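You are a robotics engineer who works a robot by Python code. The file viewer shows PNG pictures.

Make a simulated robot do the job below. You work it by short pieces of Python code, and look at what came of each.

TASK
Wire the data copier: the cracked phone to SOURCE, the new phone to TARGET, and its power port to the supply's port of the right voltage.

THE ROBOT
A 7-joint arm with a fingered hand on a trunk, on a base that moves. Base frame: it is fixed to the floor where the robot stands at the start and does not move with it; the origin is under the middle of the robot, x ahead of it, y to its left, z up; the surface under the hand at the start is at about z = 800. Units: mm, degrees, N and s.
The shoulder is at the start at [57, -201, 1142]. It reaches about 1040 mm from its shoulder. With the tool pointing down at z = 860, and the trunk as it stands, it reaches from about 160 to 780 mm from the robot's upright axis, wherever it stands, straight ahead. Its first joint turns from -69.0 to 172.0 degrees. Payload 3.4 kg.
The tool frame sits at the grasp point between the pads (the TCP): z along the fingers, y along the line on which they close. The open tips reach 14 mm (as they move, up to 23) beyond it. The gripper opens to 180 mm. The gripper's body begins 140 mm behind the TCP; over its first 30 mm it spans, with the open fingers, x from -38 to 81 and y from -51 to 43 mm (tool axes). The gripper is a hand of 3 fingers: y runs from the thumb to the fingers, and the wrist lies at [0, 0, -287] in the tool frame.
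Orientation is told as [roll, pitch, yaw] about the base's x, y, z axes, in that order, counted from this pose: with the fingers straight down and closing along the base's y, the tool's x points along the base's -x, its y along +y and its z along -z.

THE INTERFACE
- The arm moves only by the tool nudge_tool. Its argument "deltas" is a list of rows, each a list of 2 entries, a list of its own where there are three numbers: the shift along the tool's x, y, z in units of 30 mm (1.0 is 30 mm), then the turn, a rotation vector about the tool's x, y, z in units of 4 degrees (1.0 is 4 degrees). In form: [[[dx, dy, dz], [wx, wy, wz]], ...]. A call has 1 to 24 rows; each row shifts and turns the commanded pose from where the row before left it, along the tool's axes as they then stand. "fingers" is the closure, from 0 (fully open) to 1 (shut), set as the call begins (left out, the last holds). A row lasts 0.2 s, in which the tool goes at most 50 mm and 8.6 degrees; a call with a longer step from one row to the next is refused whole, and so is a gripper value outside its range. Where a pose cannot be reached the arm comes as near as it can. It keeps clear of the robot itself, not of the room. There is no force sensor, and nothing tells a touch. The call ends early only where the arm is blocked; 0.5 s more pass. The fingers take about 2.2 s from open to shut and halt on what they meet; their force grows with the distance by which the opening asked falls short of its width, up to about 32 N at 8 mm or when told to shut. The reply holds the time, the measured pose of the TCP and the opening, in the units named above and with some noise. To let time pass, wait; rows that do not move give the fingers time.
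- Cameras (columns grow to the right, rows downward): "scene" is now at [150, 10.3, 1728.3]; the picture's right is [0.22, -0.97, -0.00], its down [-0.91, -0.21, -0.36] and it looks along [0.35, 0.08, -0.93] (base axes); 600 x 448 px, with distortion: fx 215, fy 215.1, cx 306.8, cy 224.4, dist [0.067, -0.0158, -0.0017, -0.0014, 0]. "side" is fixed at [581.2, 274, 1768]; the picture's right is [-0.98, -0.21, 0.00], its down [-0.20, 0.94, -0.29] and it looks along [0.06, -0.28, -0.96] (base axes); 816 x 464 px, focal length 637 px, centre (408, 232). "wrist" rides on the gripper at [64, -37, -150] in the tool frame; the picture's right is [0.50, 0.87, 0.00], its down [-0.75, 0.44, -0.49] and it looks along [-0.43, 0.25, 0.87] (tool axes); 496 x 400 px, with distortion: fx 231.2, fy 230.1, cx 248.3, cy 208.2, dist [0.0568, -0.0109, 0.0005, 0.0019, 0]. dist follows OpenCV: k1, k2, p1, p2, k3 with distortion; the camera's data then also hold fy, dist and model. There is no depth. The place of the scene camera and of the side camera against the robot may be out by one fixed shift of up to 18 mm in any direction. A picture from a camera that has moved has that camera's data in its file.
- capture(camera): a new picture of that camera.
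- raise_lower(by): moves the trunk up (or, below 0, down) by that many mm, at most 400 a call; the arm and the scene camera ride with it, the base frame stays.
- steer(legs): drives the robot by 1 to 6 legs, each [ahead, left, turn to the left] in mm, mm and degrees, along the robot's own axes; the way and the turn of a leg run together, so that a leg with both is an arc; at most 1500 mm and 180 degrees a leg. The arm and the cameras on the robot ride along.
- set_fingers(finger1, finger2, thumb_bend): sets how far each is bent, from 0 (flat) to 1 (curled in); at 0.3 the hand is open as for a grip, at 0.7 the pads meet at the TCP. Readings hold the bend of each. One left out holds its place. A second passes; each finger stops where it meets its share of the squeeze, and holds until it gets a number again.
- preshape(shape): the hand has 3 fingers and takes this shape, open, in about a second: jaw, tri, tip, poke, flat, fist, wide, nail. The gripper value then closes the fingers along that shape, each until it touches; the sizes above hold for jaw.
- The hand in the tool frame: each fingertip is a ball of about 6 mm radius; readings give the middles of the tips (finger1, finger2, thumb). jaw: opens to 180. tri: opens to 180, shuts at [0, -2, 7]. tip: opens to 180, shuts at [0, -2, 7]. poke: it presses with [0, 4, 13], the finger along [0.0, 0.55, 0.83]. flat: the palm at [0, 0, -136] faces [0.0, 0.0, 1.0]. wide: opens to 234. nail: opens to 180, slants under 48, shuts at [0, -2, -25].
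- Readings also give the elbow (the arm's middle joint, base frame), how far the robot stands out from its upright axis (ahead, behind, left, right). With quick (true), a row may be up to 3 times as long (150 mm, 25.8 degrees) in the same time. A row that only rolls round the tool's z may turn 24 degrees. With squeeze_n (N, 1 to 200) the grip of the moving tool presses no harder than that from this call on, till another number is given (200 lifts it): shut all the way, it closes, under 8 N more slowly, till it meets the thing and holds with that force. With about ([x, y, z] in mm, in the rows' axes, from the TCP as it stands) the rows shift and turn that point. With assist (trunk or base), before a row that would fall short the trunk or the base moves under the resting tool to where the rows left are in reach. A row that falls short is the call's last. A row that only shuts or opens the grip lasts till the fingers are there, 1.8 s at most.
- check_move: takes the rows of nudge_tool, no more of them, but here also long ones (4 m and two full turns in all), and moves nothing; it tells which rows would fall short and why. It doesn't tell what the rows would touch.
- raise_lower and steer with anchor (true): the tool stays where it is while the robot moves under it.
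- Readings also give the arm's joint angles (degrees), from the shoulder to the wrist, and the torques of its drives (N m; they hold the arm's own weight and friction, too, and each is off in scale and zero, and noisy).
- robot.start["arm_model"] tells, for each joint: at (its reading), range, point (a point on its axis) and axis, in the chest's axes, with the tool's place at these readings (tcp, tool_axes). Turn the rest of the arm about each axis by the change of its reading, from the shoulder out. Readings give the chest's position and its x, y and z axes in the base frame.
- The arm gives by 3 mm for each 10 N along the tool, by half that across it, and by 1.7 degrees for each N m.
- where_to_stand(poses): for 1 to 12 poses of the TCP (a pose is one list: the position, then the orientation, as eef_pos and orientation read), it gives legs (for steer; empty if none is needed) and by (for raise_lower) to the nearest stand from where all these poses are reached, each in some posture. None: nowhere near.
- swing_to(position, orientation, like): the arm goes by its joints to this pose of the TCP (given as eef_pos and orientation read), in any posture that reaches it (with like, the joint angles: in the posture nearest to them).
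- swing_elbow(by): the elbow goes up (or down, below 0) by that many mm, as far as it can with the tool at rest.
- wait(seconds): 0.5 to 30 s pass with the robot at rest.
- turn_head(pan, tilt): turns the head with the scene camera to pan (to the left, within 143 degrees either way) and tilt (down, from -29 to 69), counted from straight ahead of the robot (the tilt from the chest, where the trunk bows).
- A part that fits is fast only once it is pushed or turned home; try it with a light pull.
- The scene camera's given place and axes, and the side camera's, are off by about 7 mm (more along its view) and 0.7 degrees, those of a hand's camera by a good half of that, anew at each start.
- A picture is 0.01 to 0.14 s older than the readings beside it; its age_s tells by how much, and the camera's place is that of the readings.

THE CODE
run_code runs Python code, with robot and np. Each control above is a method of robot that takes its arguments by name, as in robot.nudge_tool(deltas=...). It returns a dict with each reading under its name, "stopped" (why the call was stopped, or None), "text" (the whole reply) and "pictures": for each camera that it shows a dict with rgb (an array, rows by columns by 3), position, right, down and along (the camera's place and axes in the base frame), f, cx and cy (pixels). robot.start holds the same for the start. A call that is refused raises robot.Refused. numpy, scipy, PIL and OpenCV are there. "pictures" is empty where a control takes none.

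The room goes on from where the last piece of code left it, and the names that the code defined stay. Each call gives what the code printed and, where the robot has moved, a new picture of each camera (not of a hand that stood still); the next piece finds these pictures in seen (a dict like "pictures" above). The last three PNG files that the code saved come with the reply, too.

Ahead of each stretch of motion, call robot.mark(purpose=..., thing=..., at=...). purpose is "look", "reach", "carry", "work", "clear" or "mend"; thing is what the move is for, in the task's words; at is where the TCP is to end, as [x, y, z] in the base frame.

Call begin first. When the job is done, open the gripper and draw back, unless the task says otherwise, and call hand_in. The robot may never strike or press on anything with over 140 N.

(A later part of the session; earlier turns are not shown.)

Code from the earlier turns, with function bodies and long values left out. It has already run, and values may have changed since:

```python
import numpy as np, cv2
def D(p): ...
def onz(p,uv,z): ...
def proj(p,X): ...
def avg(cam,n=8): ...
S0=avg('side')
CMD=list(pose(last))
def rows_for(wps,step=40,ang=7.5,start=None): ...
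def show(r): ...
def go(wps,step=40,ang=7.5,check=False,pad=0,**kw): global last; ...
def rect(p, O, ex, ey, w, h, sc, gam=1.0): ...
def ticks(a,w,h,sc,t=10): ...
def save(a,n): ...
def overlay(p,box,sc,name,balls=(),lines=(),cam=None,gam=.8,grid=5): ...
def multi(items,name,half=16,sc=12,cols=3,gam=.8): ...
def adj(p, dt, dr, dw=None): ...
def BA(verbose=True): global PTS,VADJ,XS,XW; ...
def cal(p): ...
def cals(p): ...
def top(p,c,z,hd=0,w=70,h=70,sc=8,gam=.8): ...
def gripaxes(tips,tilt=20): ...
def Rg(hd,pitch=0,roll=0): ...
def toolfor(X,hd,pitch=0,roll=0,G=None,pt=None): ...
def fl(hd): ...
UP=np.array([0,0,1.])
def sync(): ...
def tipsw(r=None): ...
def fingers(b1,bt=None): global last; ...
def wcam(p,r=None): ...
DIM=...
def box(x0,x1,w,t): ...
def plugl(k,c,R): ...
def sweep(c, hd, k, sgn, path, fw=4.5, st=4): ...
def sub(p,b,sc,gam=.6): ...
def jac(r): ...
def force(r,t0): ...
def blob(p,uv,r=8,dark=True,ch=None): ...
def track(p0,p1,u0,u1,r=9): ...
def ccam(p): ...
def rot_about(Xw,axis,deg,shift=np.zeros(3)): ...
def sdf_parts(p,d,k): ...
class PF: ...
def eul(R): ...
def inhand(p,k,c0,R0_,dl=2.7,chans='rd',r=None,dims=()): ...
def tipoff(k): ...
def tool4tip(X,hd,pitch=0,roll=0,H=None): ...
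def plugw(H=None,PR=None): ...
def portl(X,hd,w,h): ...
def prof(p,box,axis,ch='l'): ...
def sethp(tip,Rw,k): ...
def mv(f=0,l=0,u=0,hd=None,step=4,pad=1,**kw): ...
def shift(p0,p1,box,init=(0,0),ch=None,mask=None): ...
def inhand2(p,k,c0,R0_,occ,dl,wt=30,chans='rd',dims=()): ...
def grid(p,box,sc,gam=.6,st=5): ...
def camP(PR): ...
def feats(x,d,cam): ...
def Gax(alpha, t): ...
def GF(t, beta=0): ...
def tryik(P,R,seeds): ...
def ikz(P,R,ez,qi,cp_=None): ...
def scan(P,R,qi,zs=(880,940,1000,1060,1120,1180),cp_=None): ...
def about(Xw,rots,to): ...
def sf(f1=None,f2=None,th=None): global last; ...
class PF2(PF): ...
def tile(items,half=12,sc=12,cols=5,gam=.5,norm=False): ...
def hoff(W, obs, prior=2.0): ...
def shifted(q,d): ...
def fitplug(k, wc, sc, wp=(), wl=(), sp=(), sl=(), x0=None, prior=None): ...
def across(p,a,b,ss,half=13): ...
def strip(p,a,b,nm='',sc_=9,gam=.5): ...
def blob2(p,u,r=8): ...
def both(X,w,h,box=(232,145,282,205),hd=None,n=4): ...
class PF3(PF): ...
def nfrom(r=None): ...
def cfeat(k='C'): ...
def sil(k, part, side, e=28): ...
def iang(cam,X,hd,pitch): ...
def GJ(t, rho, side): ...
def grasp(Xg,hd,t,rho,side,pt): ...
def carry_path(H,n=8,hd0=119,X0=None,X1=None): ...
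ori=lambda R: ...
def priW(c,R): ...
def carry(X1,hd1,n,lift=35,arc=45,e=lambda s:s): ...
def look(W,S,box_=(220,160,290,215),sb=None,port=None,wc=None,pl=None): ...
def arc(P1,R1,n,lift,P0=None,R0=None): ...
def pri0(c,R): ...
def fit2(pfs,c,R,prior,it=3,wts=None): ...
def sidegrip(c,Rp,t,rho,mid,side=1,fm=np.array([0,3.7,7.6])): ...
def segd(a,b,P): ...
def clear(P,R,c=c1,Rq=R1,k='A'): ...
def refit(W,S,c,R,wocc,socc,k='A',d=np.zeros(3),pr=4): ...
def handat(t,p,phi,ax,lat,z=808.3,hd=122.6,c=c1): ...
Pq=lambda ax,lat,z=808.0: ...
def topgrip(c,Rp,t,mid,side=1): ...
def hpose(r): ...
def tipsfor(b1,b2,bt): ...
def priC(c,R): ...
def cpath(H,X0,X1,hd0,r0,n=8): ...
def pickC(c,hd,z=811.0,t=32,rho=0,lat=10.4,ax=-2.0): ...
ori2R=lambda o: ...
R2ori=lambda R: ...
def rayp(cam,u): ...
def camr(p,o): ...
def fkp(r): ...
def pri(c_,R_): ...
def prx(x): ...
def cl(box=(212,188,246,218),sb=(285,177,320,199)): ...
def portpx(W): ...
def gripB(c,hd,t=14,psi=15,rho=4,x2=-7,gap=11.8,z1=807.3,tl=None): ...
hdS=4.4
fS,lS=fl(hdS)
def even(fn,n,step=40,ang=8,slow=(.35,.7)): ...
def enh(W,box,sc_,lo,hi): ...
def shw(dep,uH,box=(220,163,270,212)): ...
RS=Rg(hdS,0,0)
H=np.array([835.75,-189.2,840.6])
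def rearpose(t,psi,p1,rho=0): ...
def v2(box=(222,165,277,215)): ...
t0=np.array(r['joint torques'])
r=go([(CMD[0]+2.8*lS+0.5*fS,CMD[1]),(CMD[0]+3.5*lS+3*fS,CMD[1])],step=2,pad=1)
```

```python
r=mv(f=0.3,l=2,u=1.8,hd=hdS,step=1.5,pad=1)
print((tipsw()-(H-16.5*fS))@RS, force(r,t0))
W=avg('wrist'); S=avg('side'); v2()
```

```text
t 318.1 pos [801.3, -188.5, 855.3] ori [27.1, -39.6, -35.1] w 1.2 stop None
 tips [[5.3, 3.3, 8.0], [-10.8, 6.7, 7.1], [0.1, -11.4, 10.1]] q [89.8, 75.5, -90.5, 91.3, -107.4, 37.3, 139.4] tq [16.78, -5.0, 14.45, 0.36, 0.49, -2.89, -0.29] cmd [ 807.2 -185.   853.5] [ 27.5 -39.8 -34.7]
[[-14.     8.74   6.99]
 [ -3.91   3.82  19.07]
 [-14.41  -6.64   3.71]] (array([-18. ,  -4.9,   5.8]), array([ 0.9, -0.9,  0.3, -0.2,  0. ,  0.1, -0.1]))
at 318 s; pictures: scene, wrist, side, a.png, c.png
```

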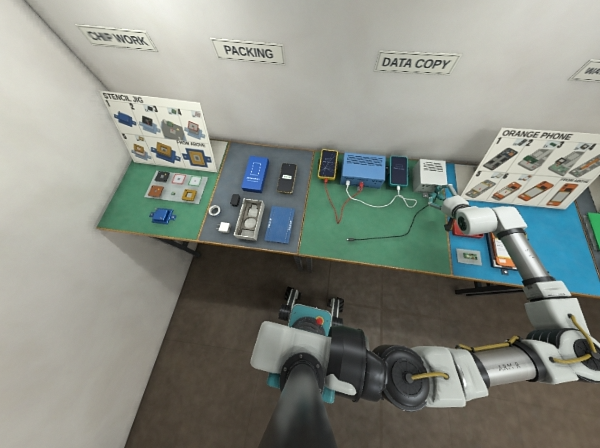

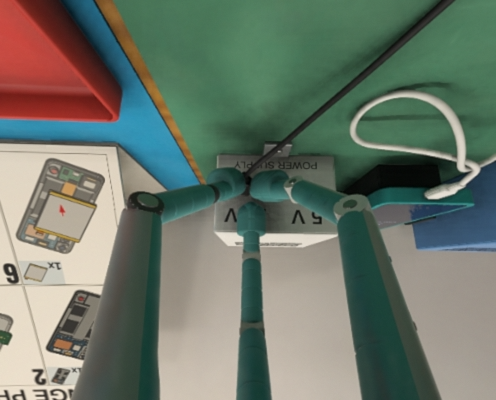

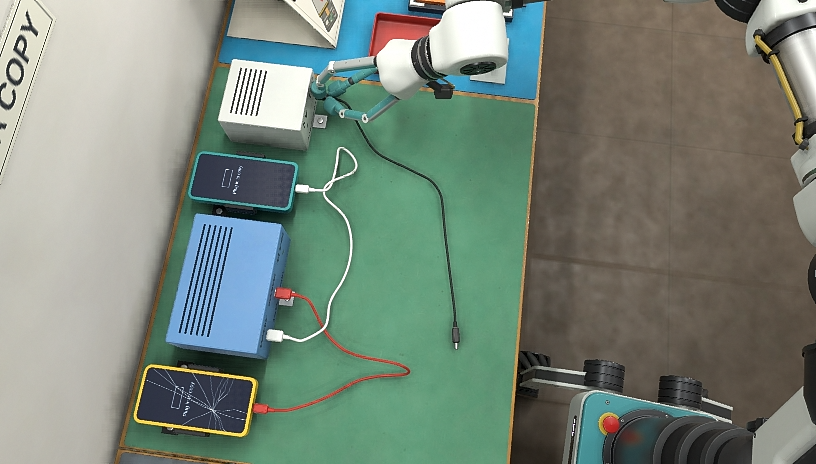

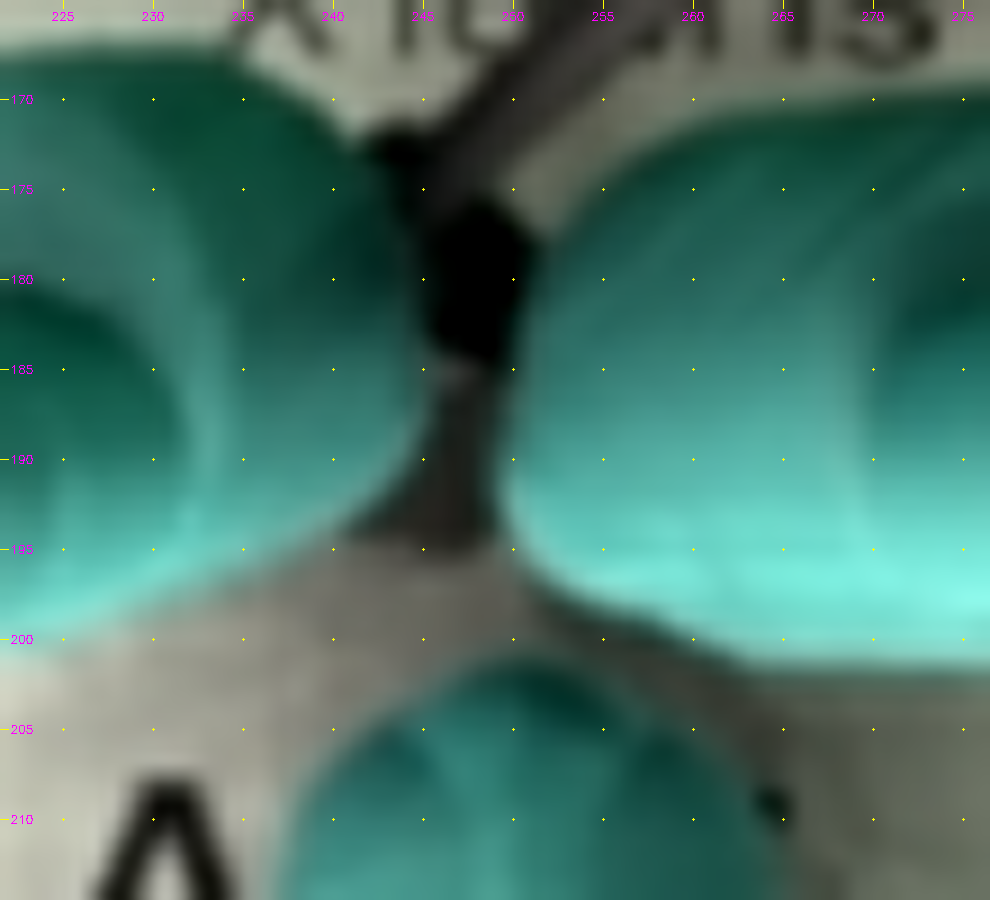

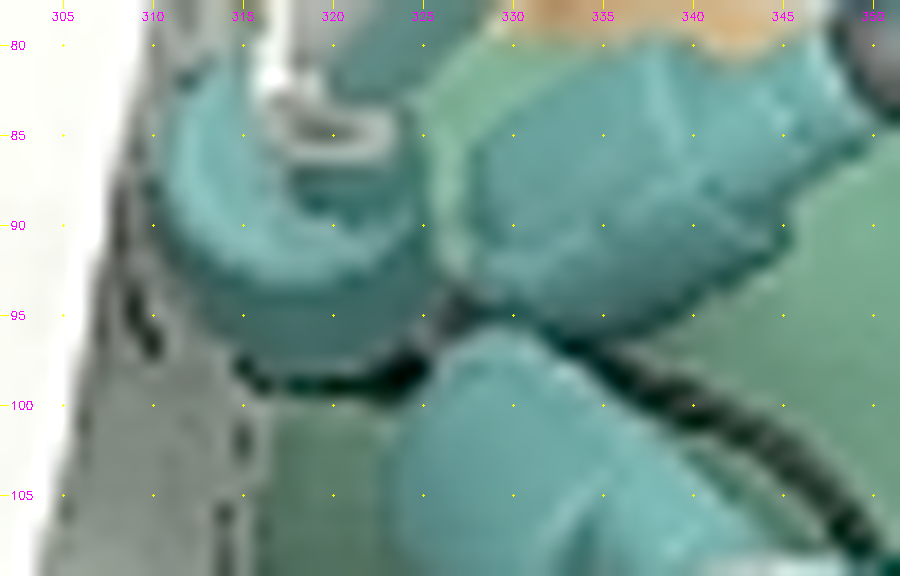

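```python
r=mv(f=3,l=1.0,u=1.2,hd=hdS,step=1.5,pad=1)
print((tipsw()-(H-16.5*fS))@RS, force(r,t0))
W=avg('wrist'); S=avg('side'); v2()
```

```text
t 319.1 pos [808.8, -186.5, 859.4] ori [27.3, -40.0, -35.2] w 1.7 stop None
 tips [[5.3, 3.3, 8.0], [-10.8, 6.7, 7.1], [0.3, -12.9, 10.1]] q [90.0, 74.8, -90.3, 90.4, -107.1, 37.2, 138.8] tq [12.96, -1.56, 11.31, 2.62, 1.21, -0.91, -0.23] cmd [ 810.1 -183.8  854.7] [ 27.5 -39.8 -34.7]
[[-6.31 10.14 11.11]
 [ 3.68  5.26 23.26]
 [-7.32 -6.46  7.2 ]] (array([-5.1, -5.3,  4.8]), array([ 0.1, -0. , -0. , -0. ,  0. ,  0. , -0. ]))
at 319 s; pictures: scene, wrist, side, a.png, c.png
```

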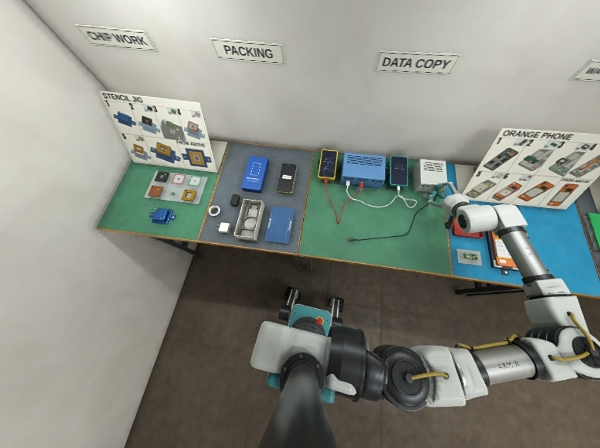

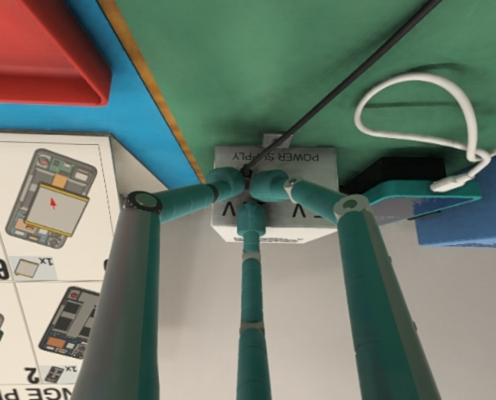

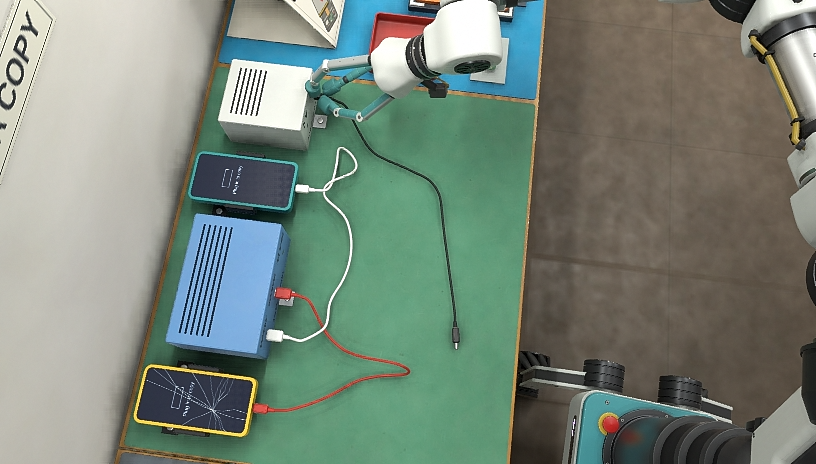

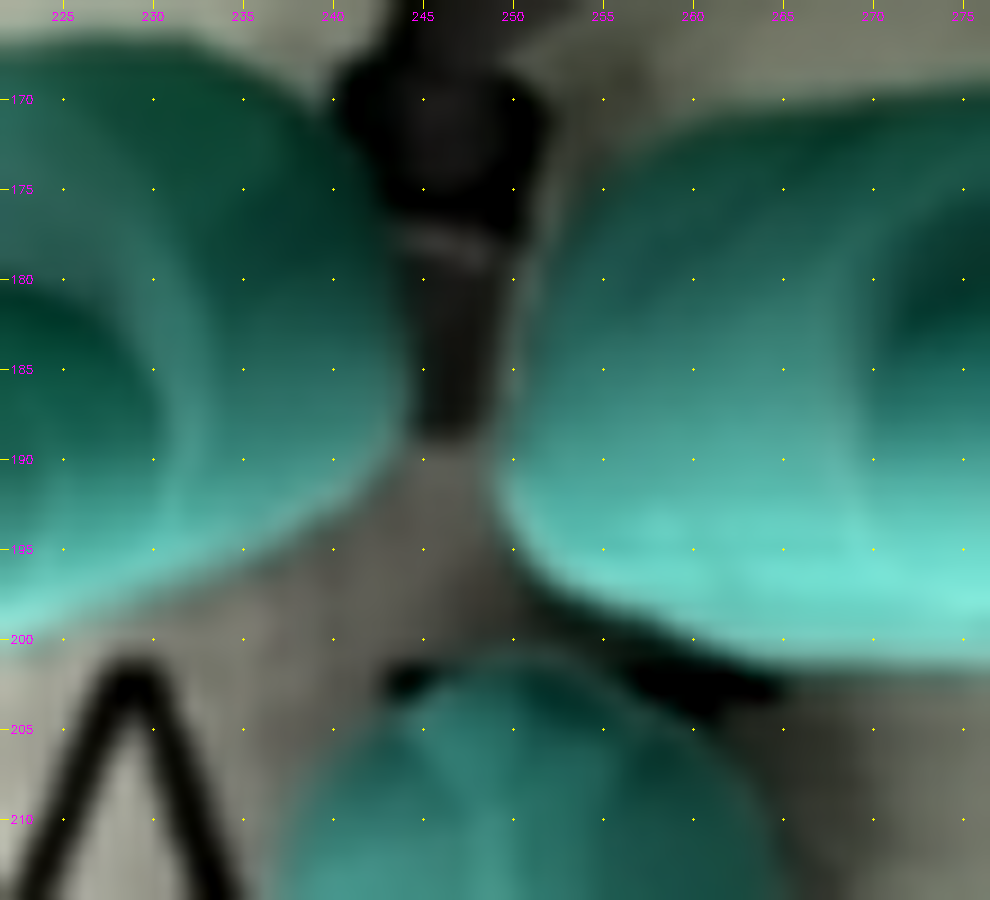

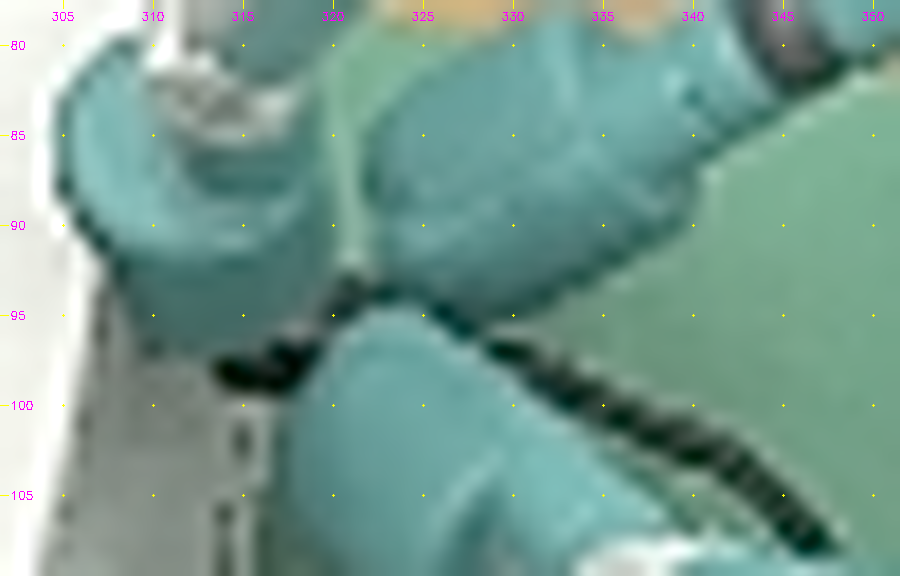

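```python
robot.mark(purpose="clear",thing="power plug in the supply's 12 V port",at=list(map(float,CMD[0]-14*fS)))
r=sf(.665,.678,.63)
r=mv(f=-14,l=-4,u=-1,hd=hdS,step=8,pad=0)
print((tipsw()-(H-11*fS))@RS, force(r,t0))
W=avg('wrist'); S=avg('side',12); v2()
```

```text
bend [0.66, 0.67, 0.63] tips [[13.1, 7.7, 7.7], [-10.8, 6.7, 7.1], [-0.1, -24.4, 8.1]] pos [810.5, -183.9, 857.2] [27.5, -40.0, -35.1] None
t 321.4 pos [795.8, -188.8, 856.5] ori [27.7, -39.9, -35.0] w 17.9 stop None
 tips [[13.1, 7.7, 7.7], [-10.8, 6.7, 7.1], [-0.1, -22.7, 7.1]] q [89.2, 76.8, -90.2, 92.4, -107.1, 36.3, 138.8] tq [13.54, 2.49, 12.42, 0.19, 0.75, -0.53, -0.3] cmd [ 796.4 -188.8  853.7] [ 27.5 -39.8 -34.7]
[[-28.36  16.56   5.01]
 [-14.97   4.05  20.39]
 [-31.06 -16.42   3.05]] (array([-1.9, -0.8,  1.5]), array([-0.7,  0.1,  0.2, -0.4,  0.1, -0. , -0.1]))
at 321 s; pictures: scene, wrist, side, a.png, c.png
```

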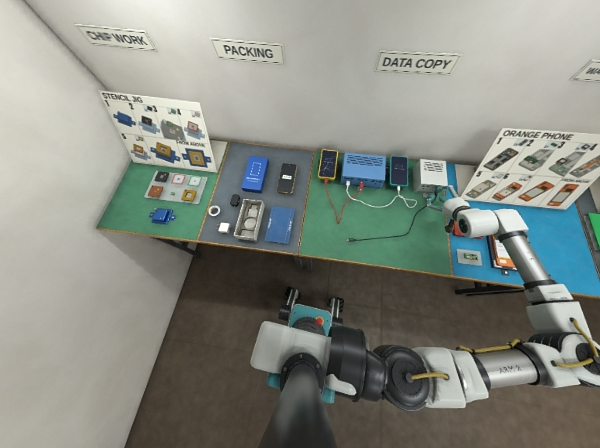

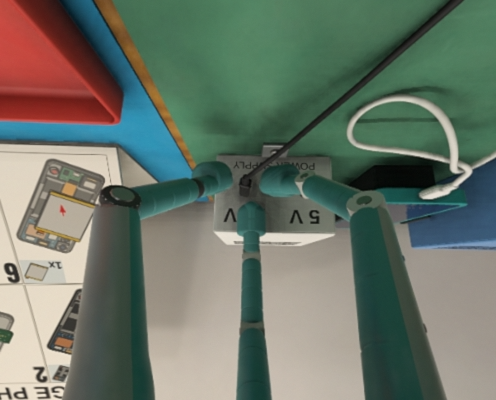

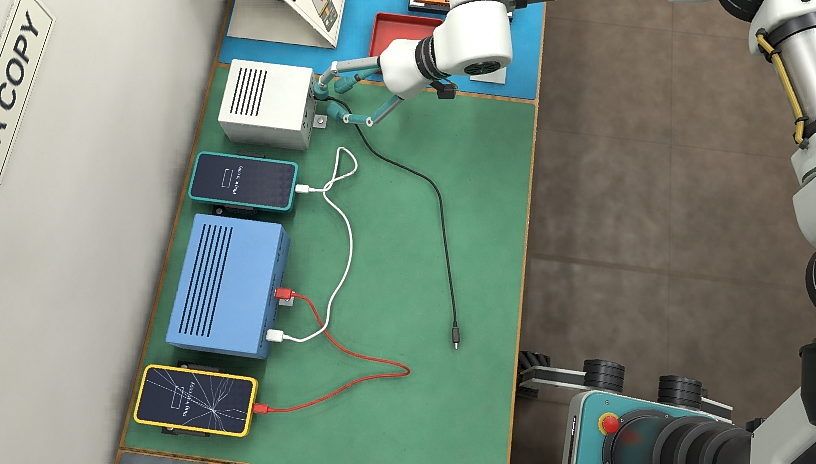

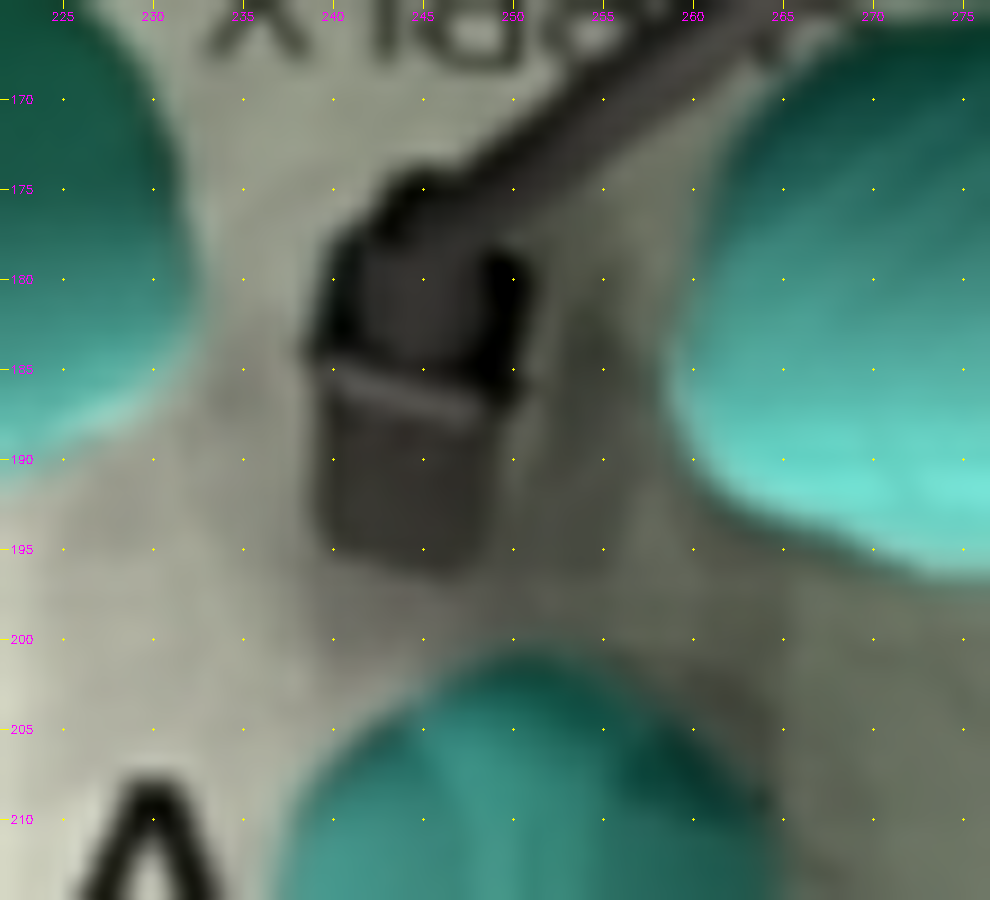

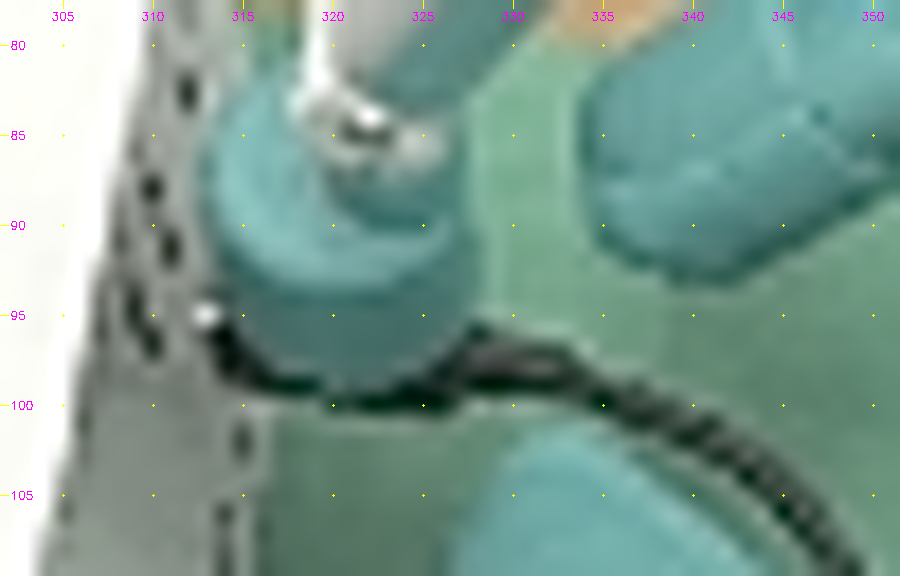

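```python
Sb1=S
Pp=np.array([799.3,-191.1,851.2])+2.5*fS+0.7*lS
robot.mark(purpose="reach",thing="power plug at the supply's 12 V port",at=list(map(float,Pp)))
r=go([(Pp,CMD[1])],step=4,pad=0)
t0=np.array(r['joint torques'])
r=sf(.703,.675,.707)
print((tipsw()-(H-12.5*fS))@RS, force(r,t0))
W=avg('wrist'); S=avg('side'); v2()
```

```text
t 322.6 pos [801.8, -189.6, 852.7] ori [27.5, -39.9, -35.0] w 17.9 stop None
 tips [[13.1, 7.7, 7.7], [-10.8, 6.7, 7.1], [-0.1, -22.7, 7.1]] q [88.9, 76.2, -90.2, 91.2, -106.5, 35.9, 137.9] tq [13.7, 2.51, 12.06, -0.46, 0.77, -0.58, -0.3] cmd [ 801.7 -190.2  851.2] [ 27.5 -39.8 -34.7]
bend [0.7, 0.67, 0.7] tips [[6.9, 4.4, 7.8], [-10.8, 6.7, 7.1], [-0.3, -6.1, 6.2]] pos [800.6, -192.2, 852.7] [27.5, -39.9, -35.0] None
[[-19.68   6.87   3.92]
 [ -8.93   0.27  16.57]
 [-20.09  -5.8    5.91]] (array([-0.5, -1.6, -0.5]), array([ 0.9, -0.4,  0.3,  0.6, -0.2,  0.1,  0.1]))
at 324 s; pictures: scene, wrist, side, a.png, c.png
```

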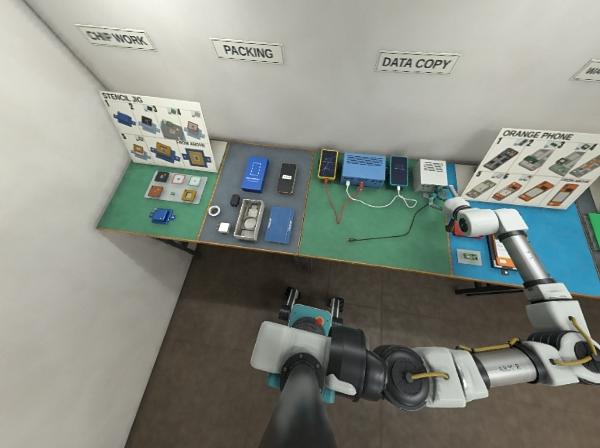

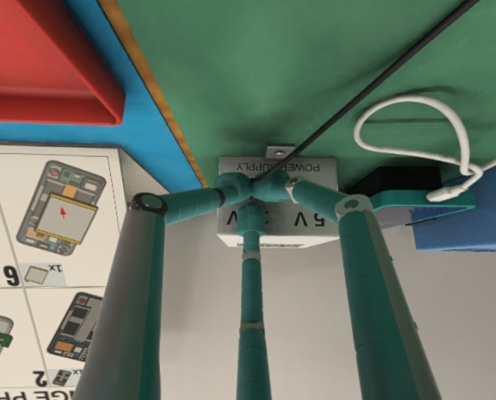

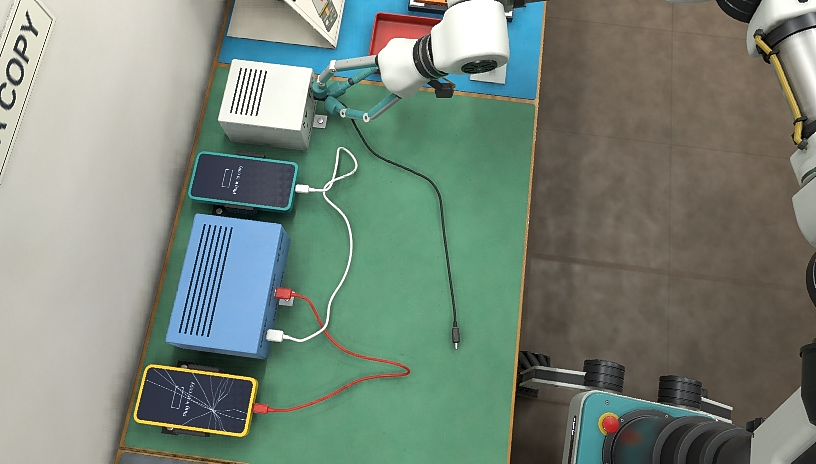

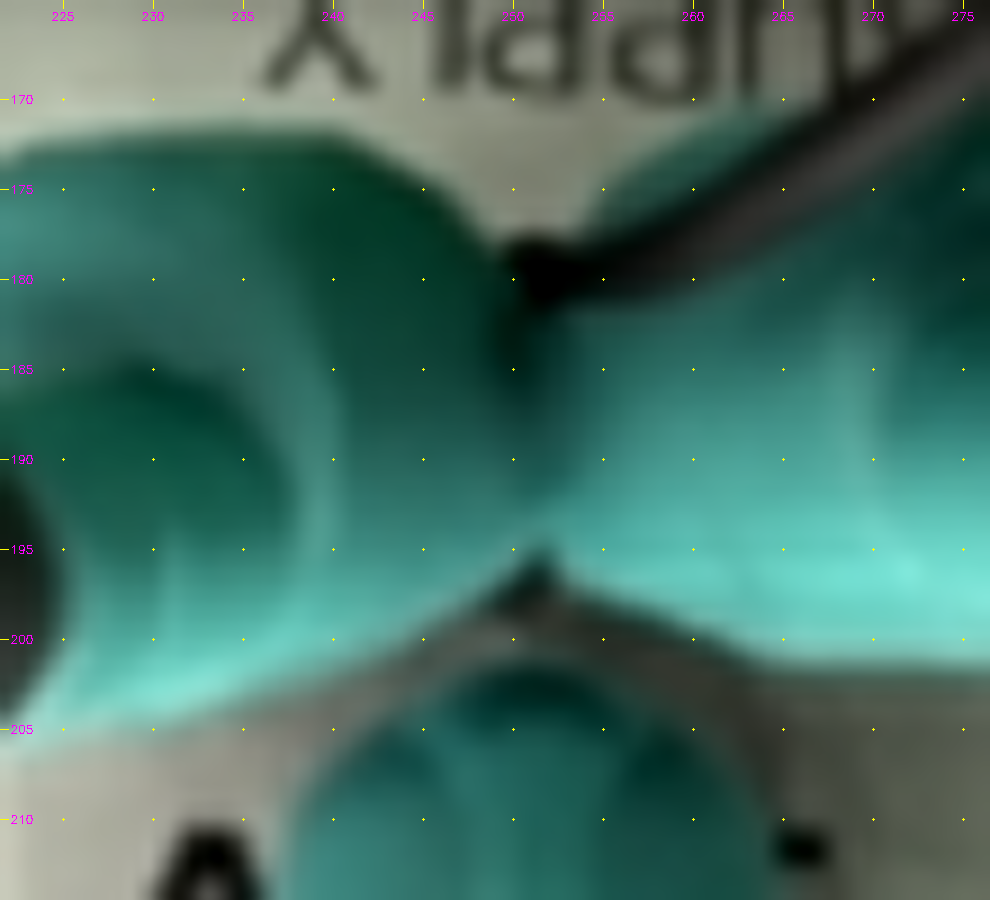

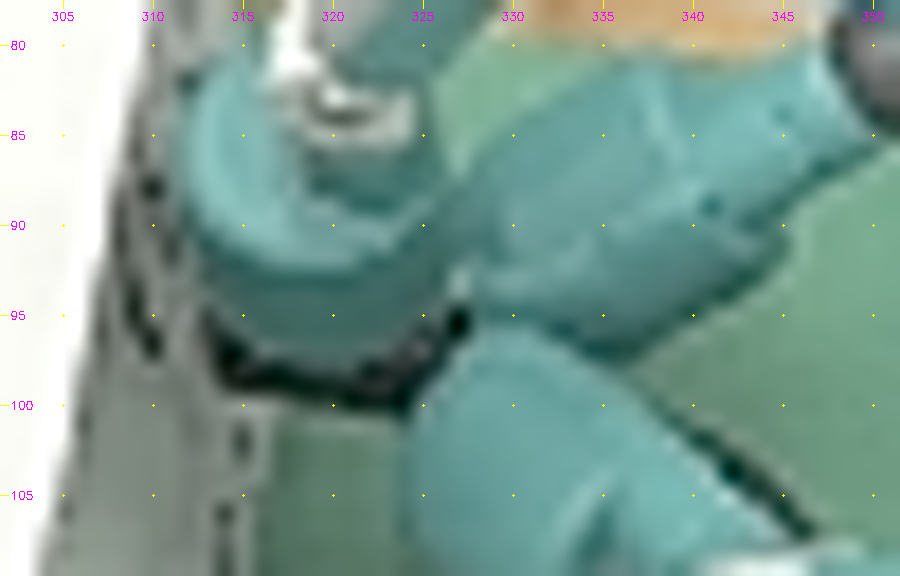

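```python
robot.mark(purpose="work",thing="push the power plug home in the supply's 12 V port",at=list(map(float,CMD[0]+9*fS)))
P0=CMD[0].copy(); R_=CMD[1]
r=go([(P0+4*fS+1.2*lS+0.3*UP,R_),(P0+8.5*fS+4*lS+1.0*UP,R_)],step=2,pad=1)
print((tipsw()-(H-12.5*fS))@RS, force(r,t0))
W=avg('wrist'); S=avg('side'); v2()
```

```text
t 326.0 pos [802.3, -188.7, 854.8] ori [27.0, -39.5, -35.1] w 0.3 stop None
 tips [[6.5, 3.1, 7.9], [-10.8, 6.7, 7.1], [-0.5, -9.3, 7.9]] q [89.2, 75.3, -89.9, 90.9, -107.3, 37.4, 139.1] tq [17.15, -5.67, 15.08, 0.78, 0.68, -3.06, -0.26] cmd [ 809.9 -185.6  852.2] [ 27.5 -39.8 -34.7]
[[-17.88   8.88   5.72]
 [ -6.92   3.53  18.54]
 [-17.98  -5.36   5.83]] (array([-14.8,  -5.1,   3. ]), array([ 1.3, -1.2,  0.7,  0.4, -0.2,  0.1,  0. ]))
at 326 s; pictures: scene, wrist, side, a.png, c.png
```

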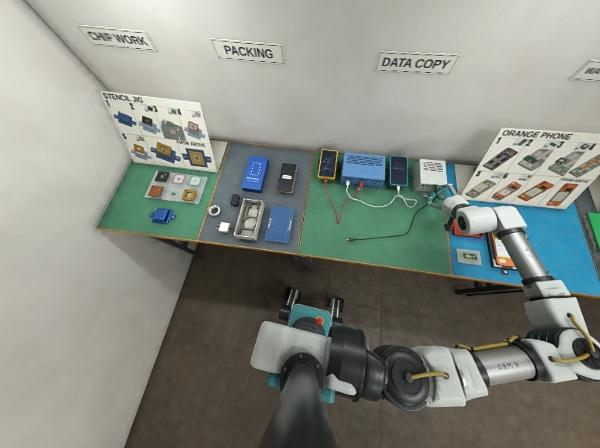

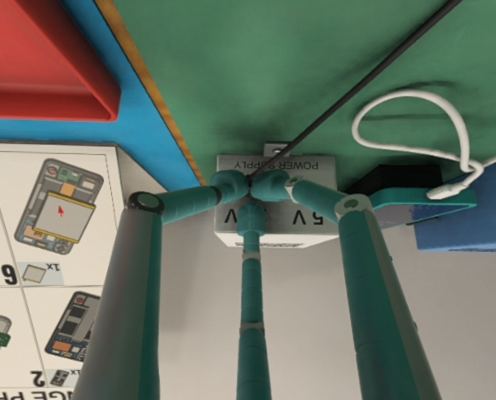

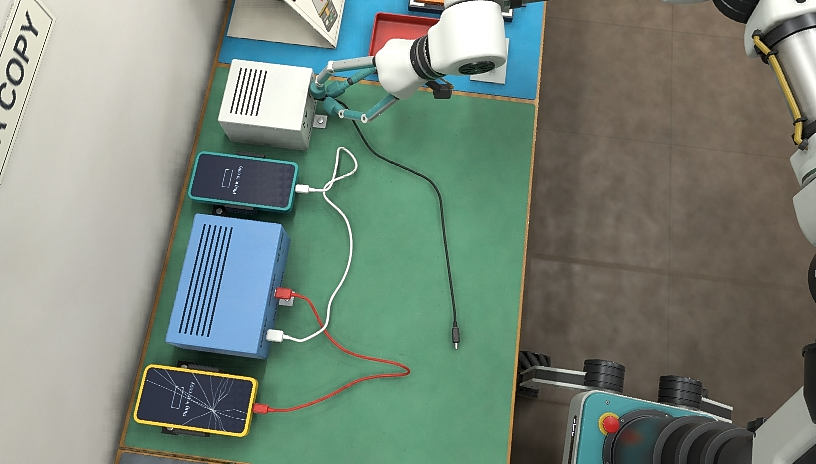

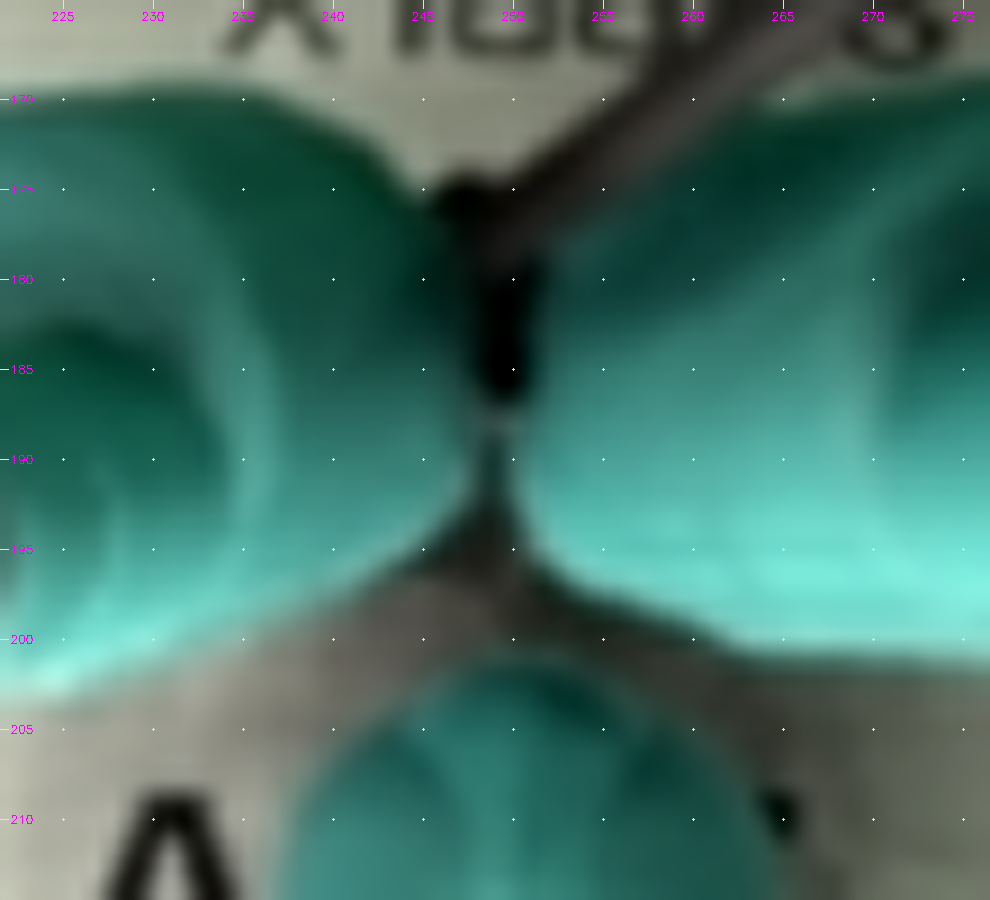

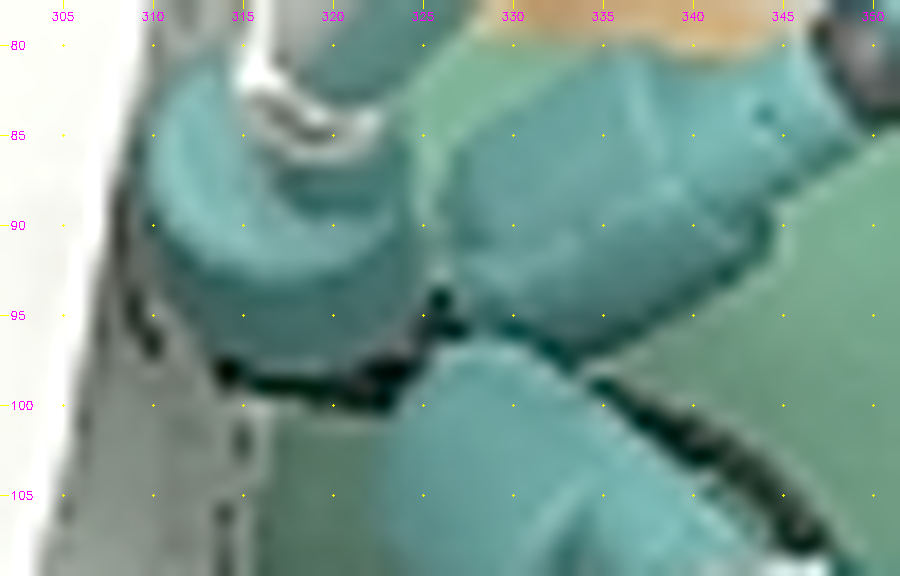

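```python
Sprev=S
r=mv(f=4,l=1.3,u=0,hd=hdS,step=2,pad=1)
print((tipsw()-(H-12.5*fS))@RS, force(r,t0))
W=avg('wrist'); S=avg('side',12); v2()
```

```text
t 327.1 pos [803.7, -188.4, 855.7] ori [26.8, -39.5, -35.2] w 0.9 stop None
 tips [[6.5, 3.1, 7.9], [-10.8, 6.7, 7.1], [0.3, -12.5, 8.1]] q [89.3, 74.9, -89.8, 90.4, -107.2, 37.8, 139.0] tq [17.46, -6.66, 15.58, -0.8, 0.36, -3.61, -0.37] cmd [ 813.8 -184.   852.2] [ 27.5 -39.8 -34.7]
[[-16.45   9.04   6.6 ]
 [ -5.5    3.67  19.41]
 [-18.05  -7.6    4.98]] (array([-20.2,  -4.3,   4.7]), array([ 1.3, -1.5,  0.8,  0. , -0.1,  0.1, -0.1]))
at 327 s; pictures: scene, wrist, side, a.png, c.png
```

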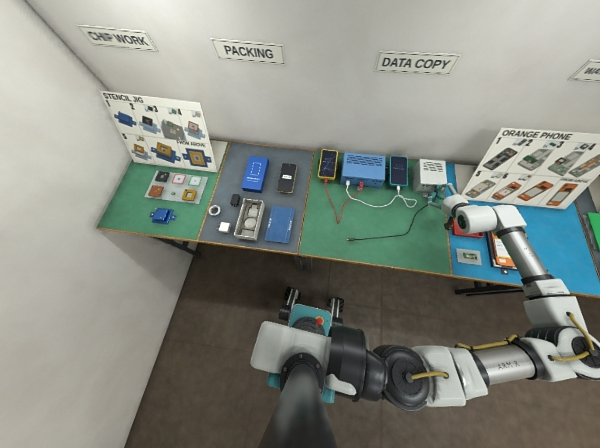

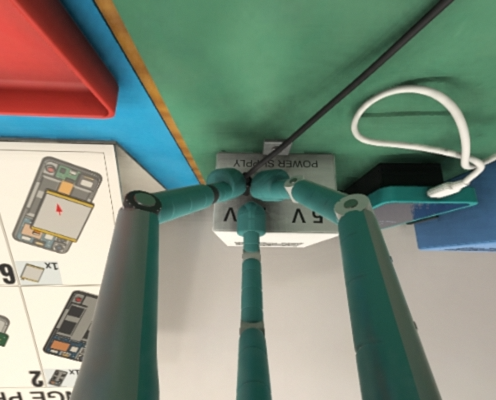

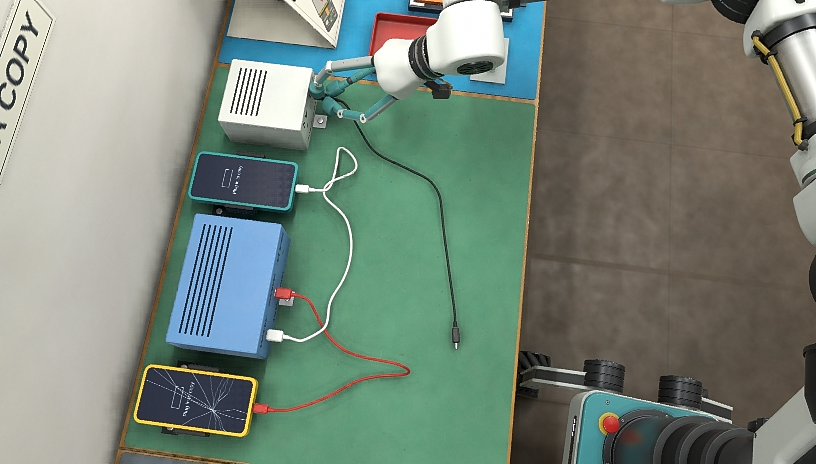

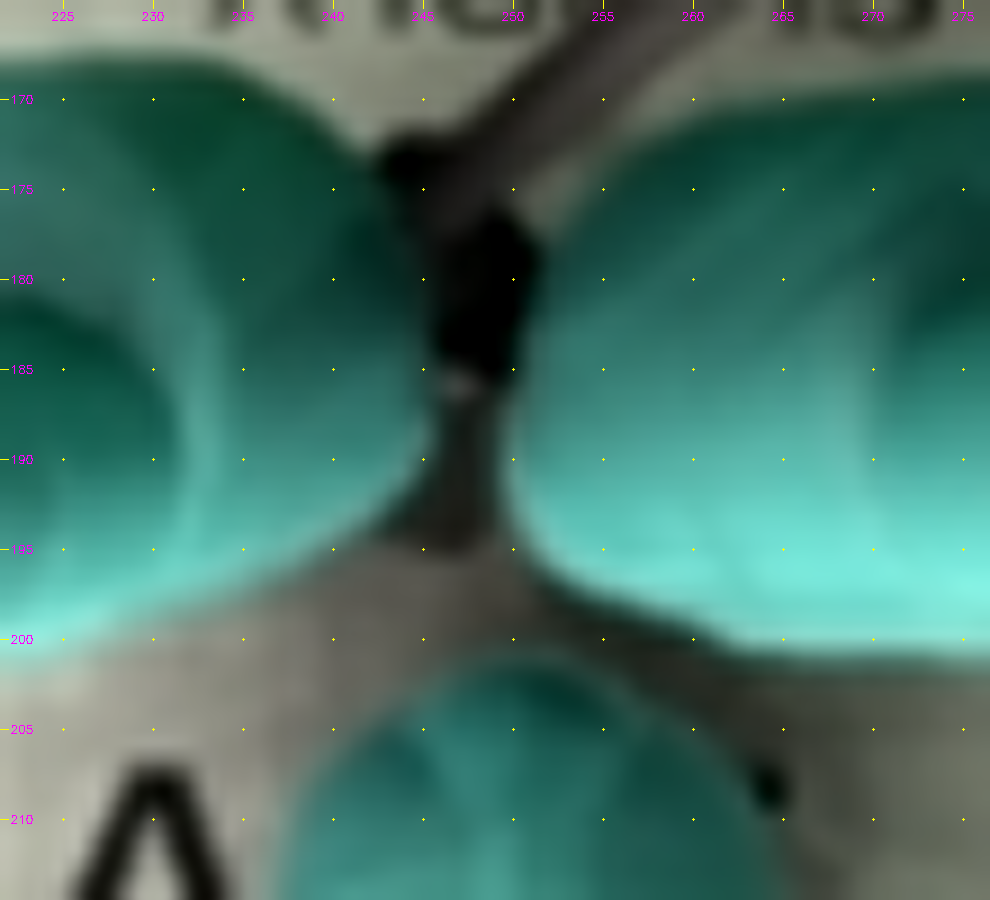

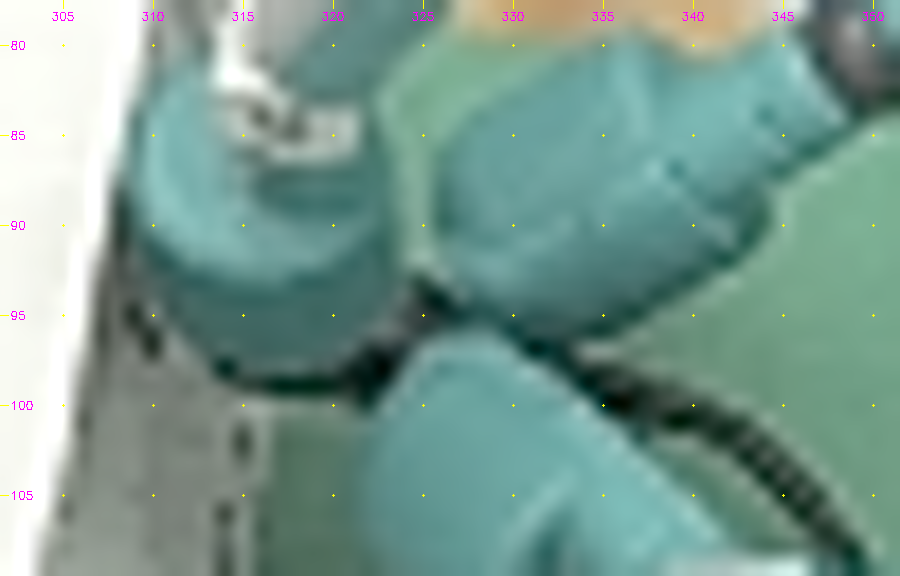

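```python
np.set_printoptions(linewidth=200)
for nm,p in (('rest',Sb1),('16N',Sprev),('20N',S)):
    g=p['f32'][...,1]; g=g/np.median(g[104:112,306:311])*140
    print(nm); print(np.arange(309,332)); print(g[92:102,309:332].round().astype(int))
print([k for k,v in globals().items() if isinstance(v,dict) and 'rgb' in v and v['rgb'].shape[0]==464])
```

```text
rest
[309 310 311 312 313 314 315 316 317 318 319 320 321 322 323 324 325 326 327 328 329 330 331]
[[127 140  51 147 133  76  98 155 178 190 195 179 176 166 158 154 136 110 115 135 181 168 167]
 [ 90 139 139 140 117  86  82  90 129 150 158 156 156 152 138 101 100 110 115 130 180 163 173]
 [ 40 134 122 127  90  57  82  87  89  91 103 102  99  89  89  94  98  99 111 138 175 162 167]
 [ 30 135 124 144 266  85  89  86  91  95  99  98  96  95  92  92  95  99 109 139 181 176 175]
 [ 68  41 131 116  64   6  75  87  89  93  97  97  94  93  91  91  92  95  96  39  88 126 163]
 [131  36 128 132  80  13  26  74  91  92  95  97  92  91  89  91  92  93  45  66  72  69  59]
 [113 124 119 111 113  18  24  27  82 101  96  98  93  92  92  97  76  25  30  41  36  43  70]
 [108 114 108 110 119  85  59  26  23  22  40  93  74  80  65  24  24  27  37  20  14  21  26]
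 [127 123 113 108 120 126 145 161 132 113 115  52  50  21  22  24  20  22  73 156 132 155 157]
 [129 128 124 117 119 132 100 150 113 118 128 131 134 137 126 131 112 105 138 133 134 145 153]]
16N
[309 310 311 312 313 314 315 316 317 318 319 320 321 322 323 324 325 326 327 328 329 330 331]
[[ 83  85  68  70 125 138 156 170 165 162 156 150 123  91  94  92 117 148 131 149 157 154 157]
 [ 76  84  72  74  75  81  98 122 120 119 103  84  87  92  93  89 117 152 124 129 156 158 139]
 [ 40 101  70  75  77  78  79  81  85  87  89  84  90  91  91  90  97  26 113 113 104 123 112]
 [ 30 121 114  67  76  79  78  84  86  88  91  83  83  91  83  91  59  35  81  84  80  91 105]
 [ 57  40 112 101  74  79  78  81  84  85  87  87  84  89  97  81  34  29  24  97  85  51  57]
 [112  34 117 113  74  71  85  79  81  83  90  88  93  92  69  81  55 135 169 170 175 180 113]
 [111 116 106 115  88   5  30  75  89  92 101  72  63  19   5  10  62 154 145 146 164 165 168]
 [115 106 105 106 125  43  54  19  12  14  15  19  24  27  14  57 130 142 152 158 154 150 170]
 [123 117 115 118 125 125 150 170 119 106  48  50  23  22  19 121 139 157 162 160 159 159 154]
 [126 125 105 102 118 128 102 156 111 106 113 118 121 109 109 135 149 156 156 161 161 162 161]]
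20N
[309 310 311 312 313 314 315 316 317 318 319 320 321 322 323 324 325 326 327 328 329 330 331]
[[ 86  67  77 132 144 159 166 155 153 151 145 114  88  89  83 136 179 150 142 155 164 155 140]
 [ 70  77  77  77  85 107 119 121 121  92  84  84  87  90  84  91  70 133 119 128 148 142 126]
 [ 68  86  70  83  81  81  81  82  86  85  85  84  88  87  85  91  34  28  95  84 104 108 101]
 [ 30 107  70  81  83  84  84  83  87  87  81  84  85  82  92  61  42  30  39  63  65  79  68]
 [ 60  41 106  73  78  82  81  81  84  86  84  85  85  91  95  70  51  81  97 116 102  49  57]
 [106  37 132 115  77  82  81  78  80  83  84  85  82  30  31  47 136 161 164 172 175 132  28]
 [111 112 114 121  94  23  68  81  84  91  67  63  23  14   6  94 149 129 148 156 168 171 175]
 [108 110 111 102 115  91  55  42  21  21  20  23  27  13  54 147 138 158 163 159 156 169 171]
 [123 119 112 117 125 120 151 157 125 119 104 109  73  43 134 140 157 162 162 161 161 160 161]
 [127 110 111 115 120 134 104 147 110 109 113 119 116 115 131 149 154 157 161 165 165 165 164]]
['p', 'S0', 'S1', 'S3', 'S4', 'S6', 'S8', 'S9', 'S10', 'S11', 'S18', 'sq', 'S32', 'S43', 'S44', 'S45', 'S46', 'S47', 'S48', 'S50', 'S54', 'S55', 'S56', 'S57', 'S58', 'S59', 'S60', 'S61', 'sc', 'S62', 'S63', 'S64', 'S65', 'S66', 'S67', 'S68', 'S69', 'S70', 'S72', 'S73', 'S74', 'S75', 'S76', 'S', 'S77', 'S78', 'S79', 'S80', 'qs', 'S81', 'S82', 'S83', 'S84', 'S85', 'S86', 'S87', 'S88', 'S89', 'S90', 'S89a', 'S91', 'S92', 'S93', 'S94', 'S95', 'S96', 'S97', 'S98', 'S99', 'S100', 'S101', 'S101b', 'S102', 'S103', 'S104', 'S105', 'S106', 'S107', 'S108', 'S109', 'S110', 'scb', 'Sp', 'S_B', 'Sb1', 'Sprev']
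at 327 s; pictures: none, as the robot has not moved
```

```python
for nm in ('S0','S43','S100'):
    p=globals()[nm]; g=(p['f32'] if 'f32' in p else p['rgb'].astype(float))[...,1]; g=g/np.median(g[104:112,306:311])*140
    print(nm); print(np.arange(307,320)); print(g[89:100,307:320].round().astype(int))
sc=cals(S); scb=shifted(sc,H-onz(sc,(313,94.5),840.6))
for gap in (0,1,2):
    print(gap,[proj(scb,H-fS*(gap+a)+lS*b+UP*c).round(1) for a,b,c in((0,4.75,4.75),(0,4.75,-4.75),(0,0,4.75),(22,4.75,-4.75),(22,0,4.75),(32,0,0))])
print(DIM)
save(np.hstack([grid(S0,(302,82,340,106),14,.7),grid(Sb1,(302,82,340,106),14,.7)]),'a.png')
```

```text
S0
[307 308 309 310 311 312 313 314 315 316 317 318 319]
[[202 155 147  92 154 143 139 140 137 135 150  97 110]
 [202 136 145 107 127 149 141 141 137 134 142 111 104]
 [202 107 143 151  29 157 142 139 135 132 140 117 102]
 [199 146 146 157  47 157 129 140 135 131 126 133 104]
 [179 129  98 154 152 155  93 142 131 125 122 126  99]
 [157 153  41 158 145 154  59 153 132 126 125 106  95]
 [144 156  29 163 149 148  59 148 133 122 135  98  98]
 [109 151  79  39 157 152  75 143 132 110 137  92  95]
 [148 144 162  36 155 147 118 140 134  94 133  87 100]
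 [122 140 147 152 145 141 124 133 131 106 130  90  99]
 [140 140 141 142 140 137 134 131 131  58 120  90  99]]
S43
[307 308 309 310 311 312 313 314 315 316 317 318 319]
[[202 155 147  91 155 144 140 139 137 136 151  97 110]
 [202 136 145 108 126 149 142 140 137 134 143 111 104]
 [202 107 144 151  29 158 143 138 135 132 140 117 102]
 [199 146 146 158  48 158 129 140 135 131 126 133 104]
 [178 129  98 154 152 155  95 142 131 126 122 126  99]
 [157 153  41 159 145 155  60 153 131 126 125 106  95]
 [142 156  29 163 150 148  59 147 133 122 135  98  98]
 [108 151  80  40 157 151  75 143 132 110 137  91  95]
 [148 144 162  37 155 147 118 140 134  94 133  87 100]
 [122 140 147 151 145 141 124 132 131 106 130  90  99]
 [139 140 141 142 139 139 134 131 132  58 121  89  99]]
S100
[307 308 309 310 311 312 313 314 315 316 317 318 319]
[[204 159 148  92 156 146 140 140 138 136 150 100 110]
 [204 138 146 107 126 150 142 140 138 136 143 111 106]
 [204 107 145 151  29 159 143 139 137 133 141 119 104]
 [201 147 145 156  48 158 129 142 135 131 128 134 106]
 [180 130  98 154 153 155  94 143 133 128 123 127 100]
 [157 154  40 159 146 155  60 154 133 126 125 106  97]
 [144 156  29 164 149 148  60 148 134 122 136 100  99]
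 [109 152  79  39 156 151  76 143 131 109 137  92  96]
 [149 145 163  36 155 146 119 140 134  94 133  88 100]
 [122 140 148 152 146 142 126 133 132 106 130  91 101]
 [140 142 141 143 140 140 135 131 131  58 120  91 101]]
0 [array([312.1,  95.7]), array([312.9,  98.5]), array([312.6,  93. ]), array([326.3, 100.1]), array([326.1,  94.7]), array([332.5,  96.8])]
1 [array([312.7,  95.7]), array([313.5,  98.6]), array([313.2,  93.1]), array([326.9, 100.2]), array([326.7,  94.7]), array([333.1,  96.9])]
2 [array([313.3,  95.8]), array([314.1,  98.7]), array([313.8,  93.2]), array([327.5, 100.3]), array([327.3,  94.8]), array([333.8,  97. ])]
{'C': {'L': 20, 'W': 12, 'T': 6.8, 'sl': 7, 'sw': 8.3, 'st': 2.5, 'r': 2.0, 'rr': (3.3, 2.6)}, 'A': {'L': 21.5, 'W': 15.7, 'T': 8, 'sl': 9.5, 'sw': 12, 'st': 4.5, 'r': 2.0, 'rr': (3.3, 2.6)}, 'B': {'L': 22, 'W': 9.5, 'T': 9.5, 'sl': 9.5, 'sw': 5.5, 'st': 5.5, 'r': 1.8, 'rr': (3.3, 2.4)}}
at 327 s; pictures: a.png
```

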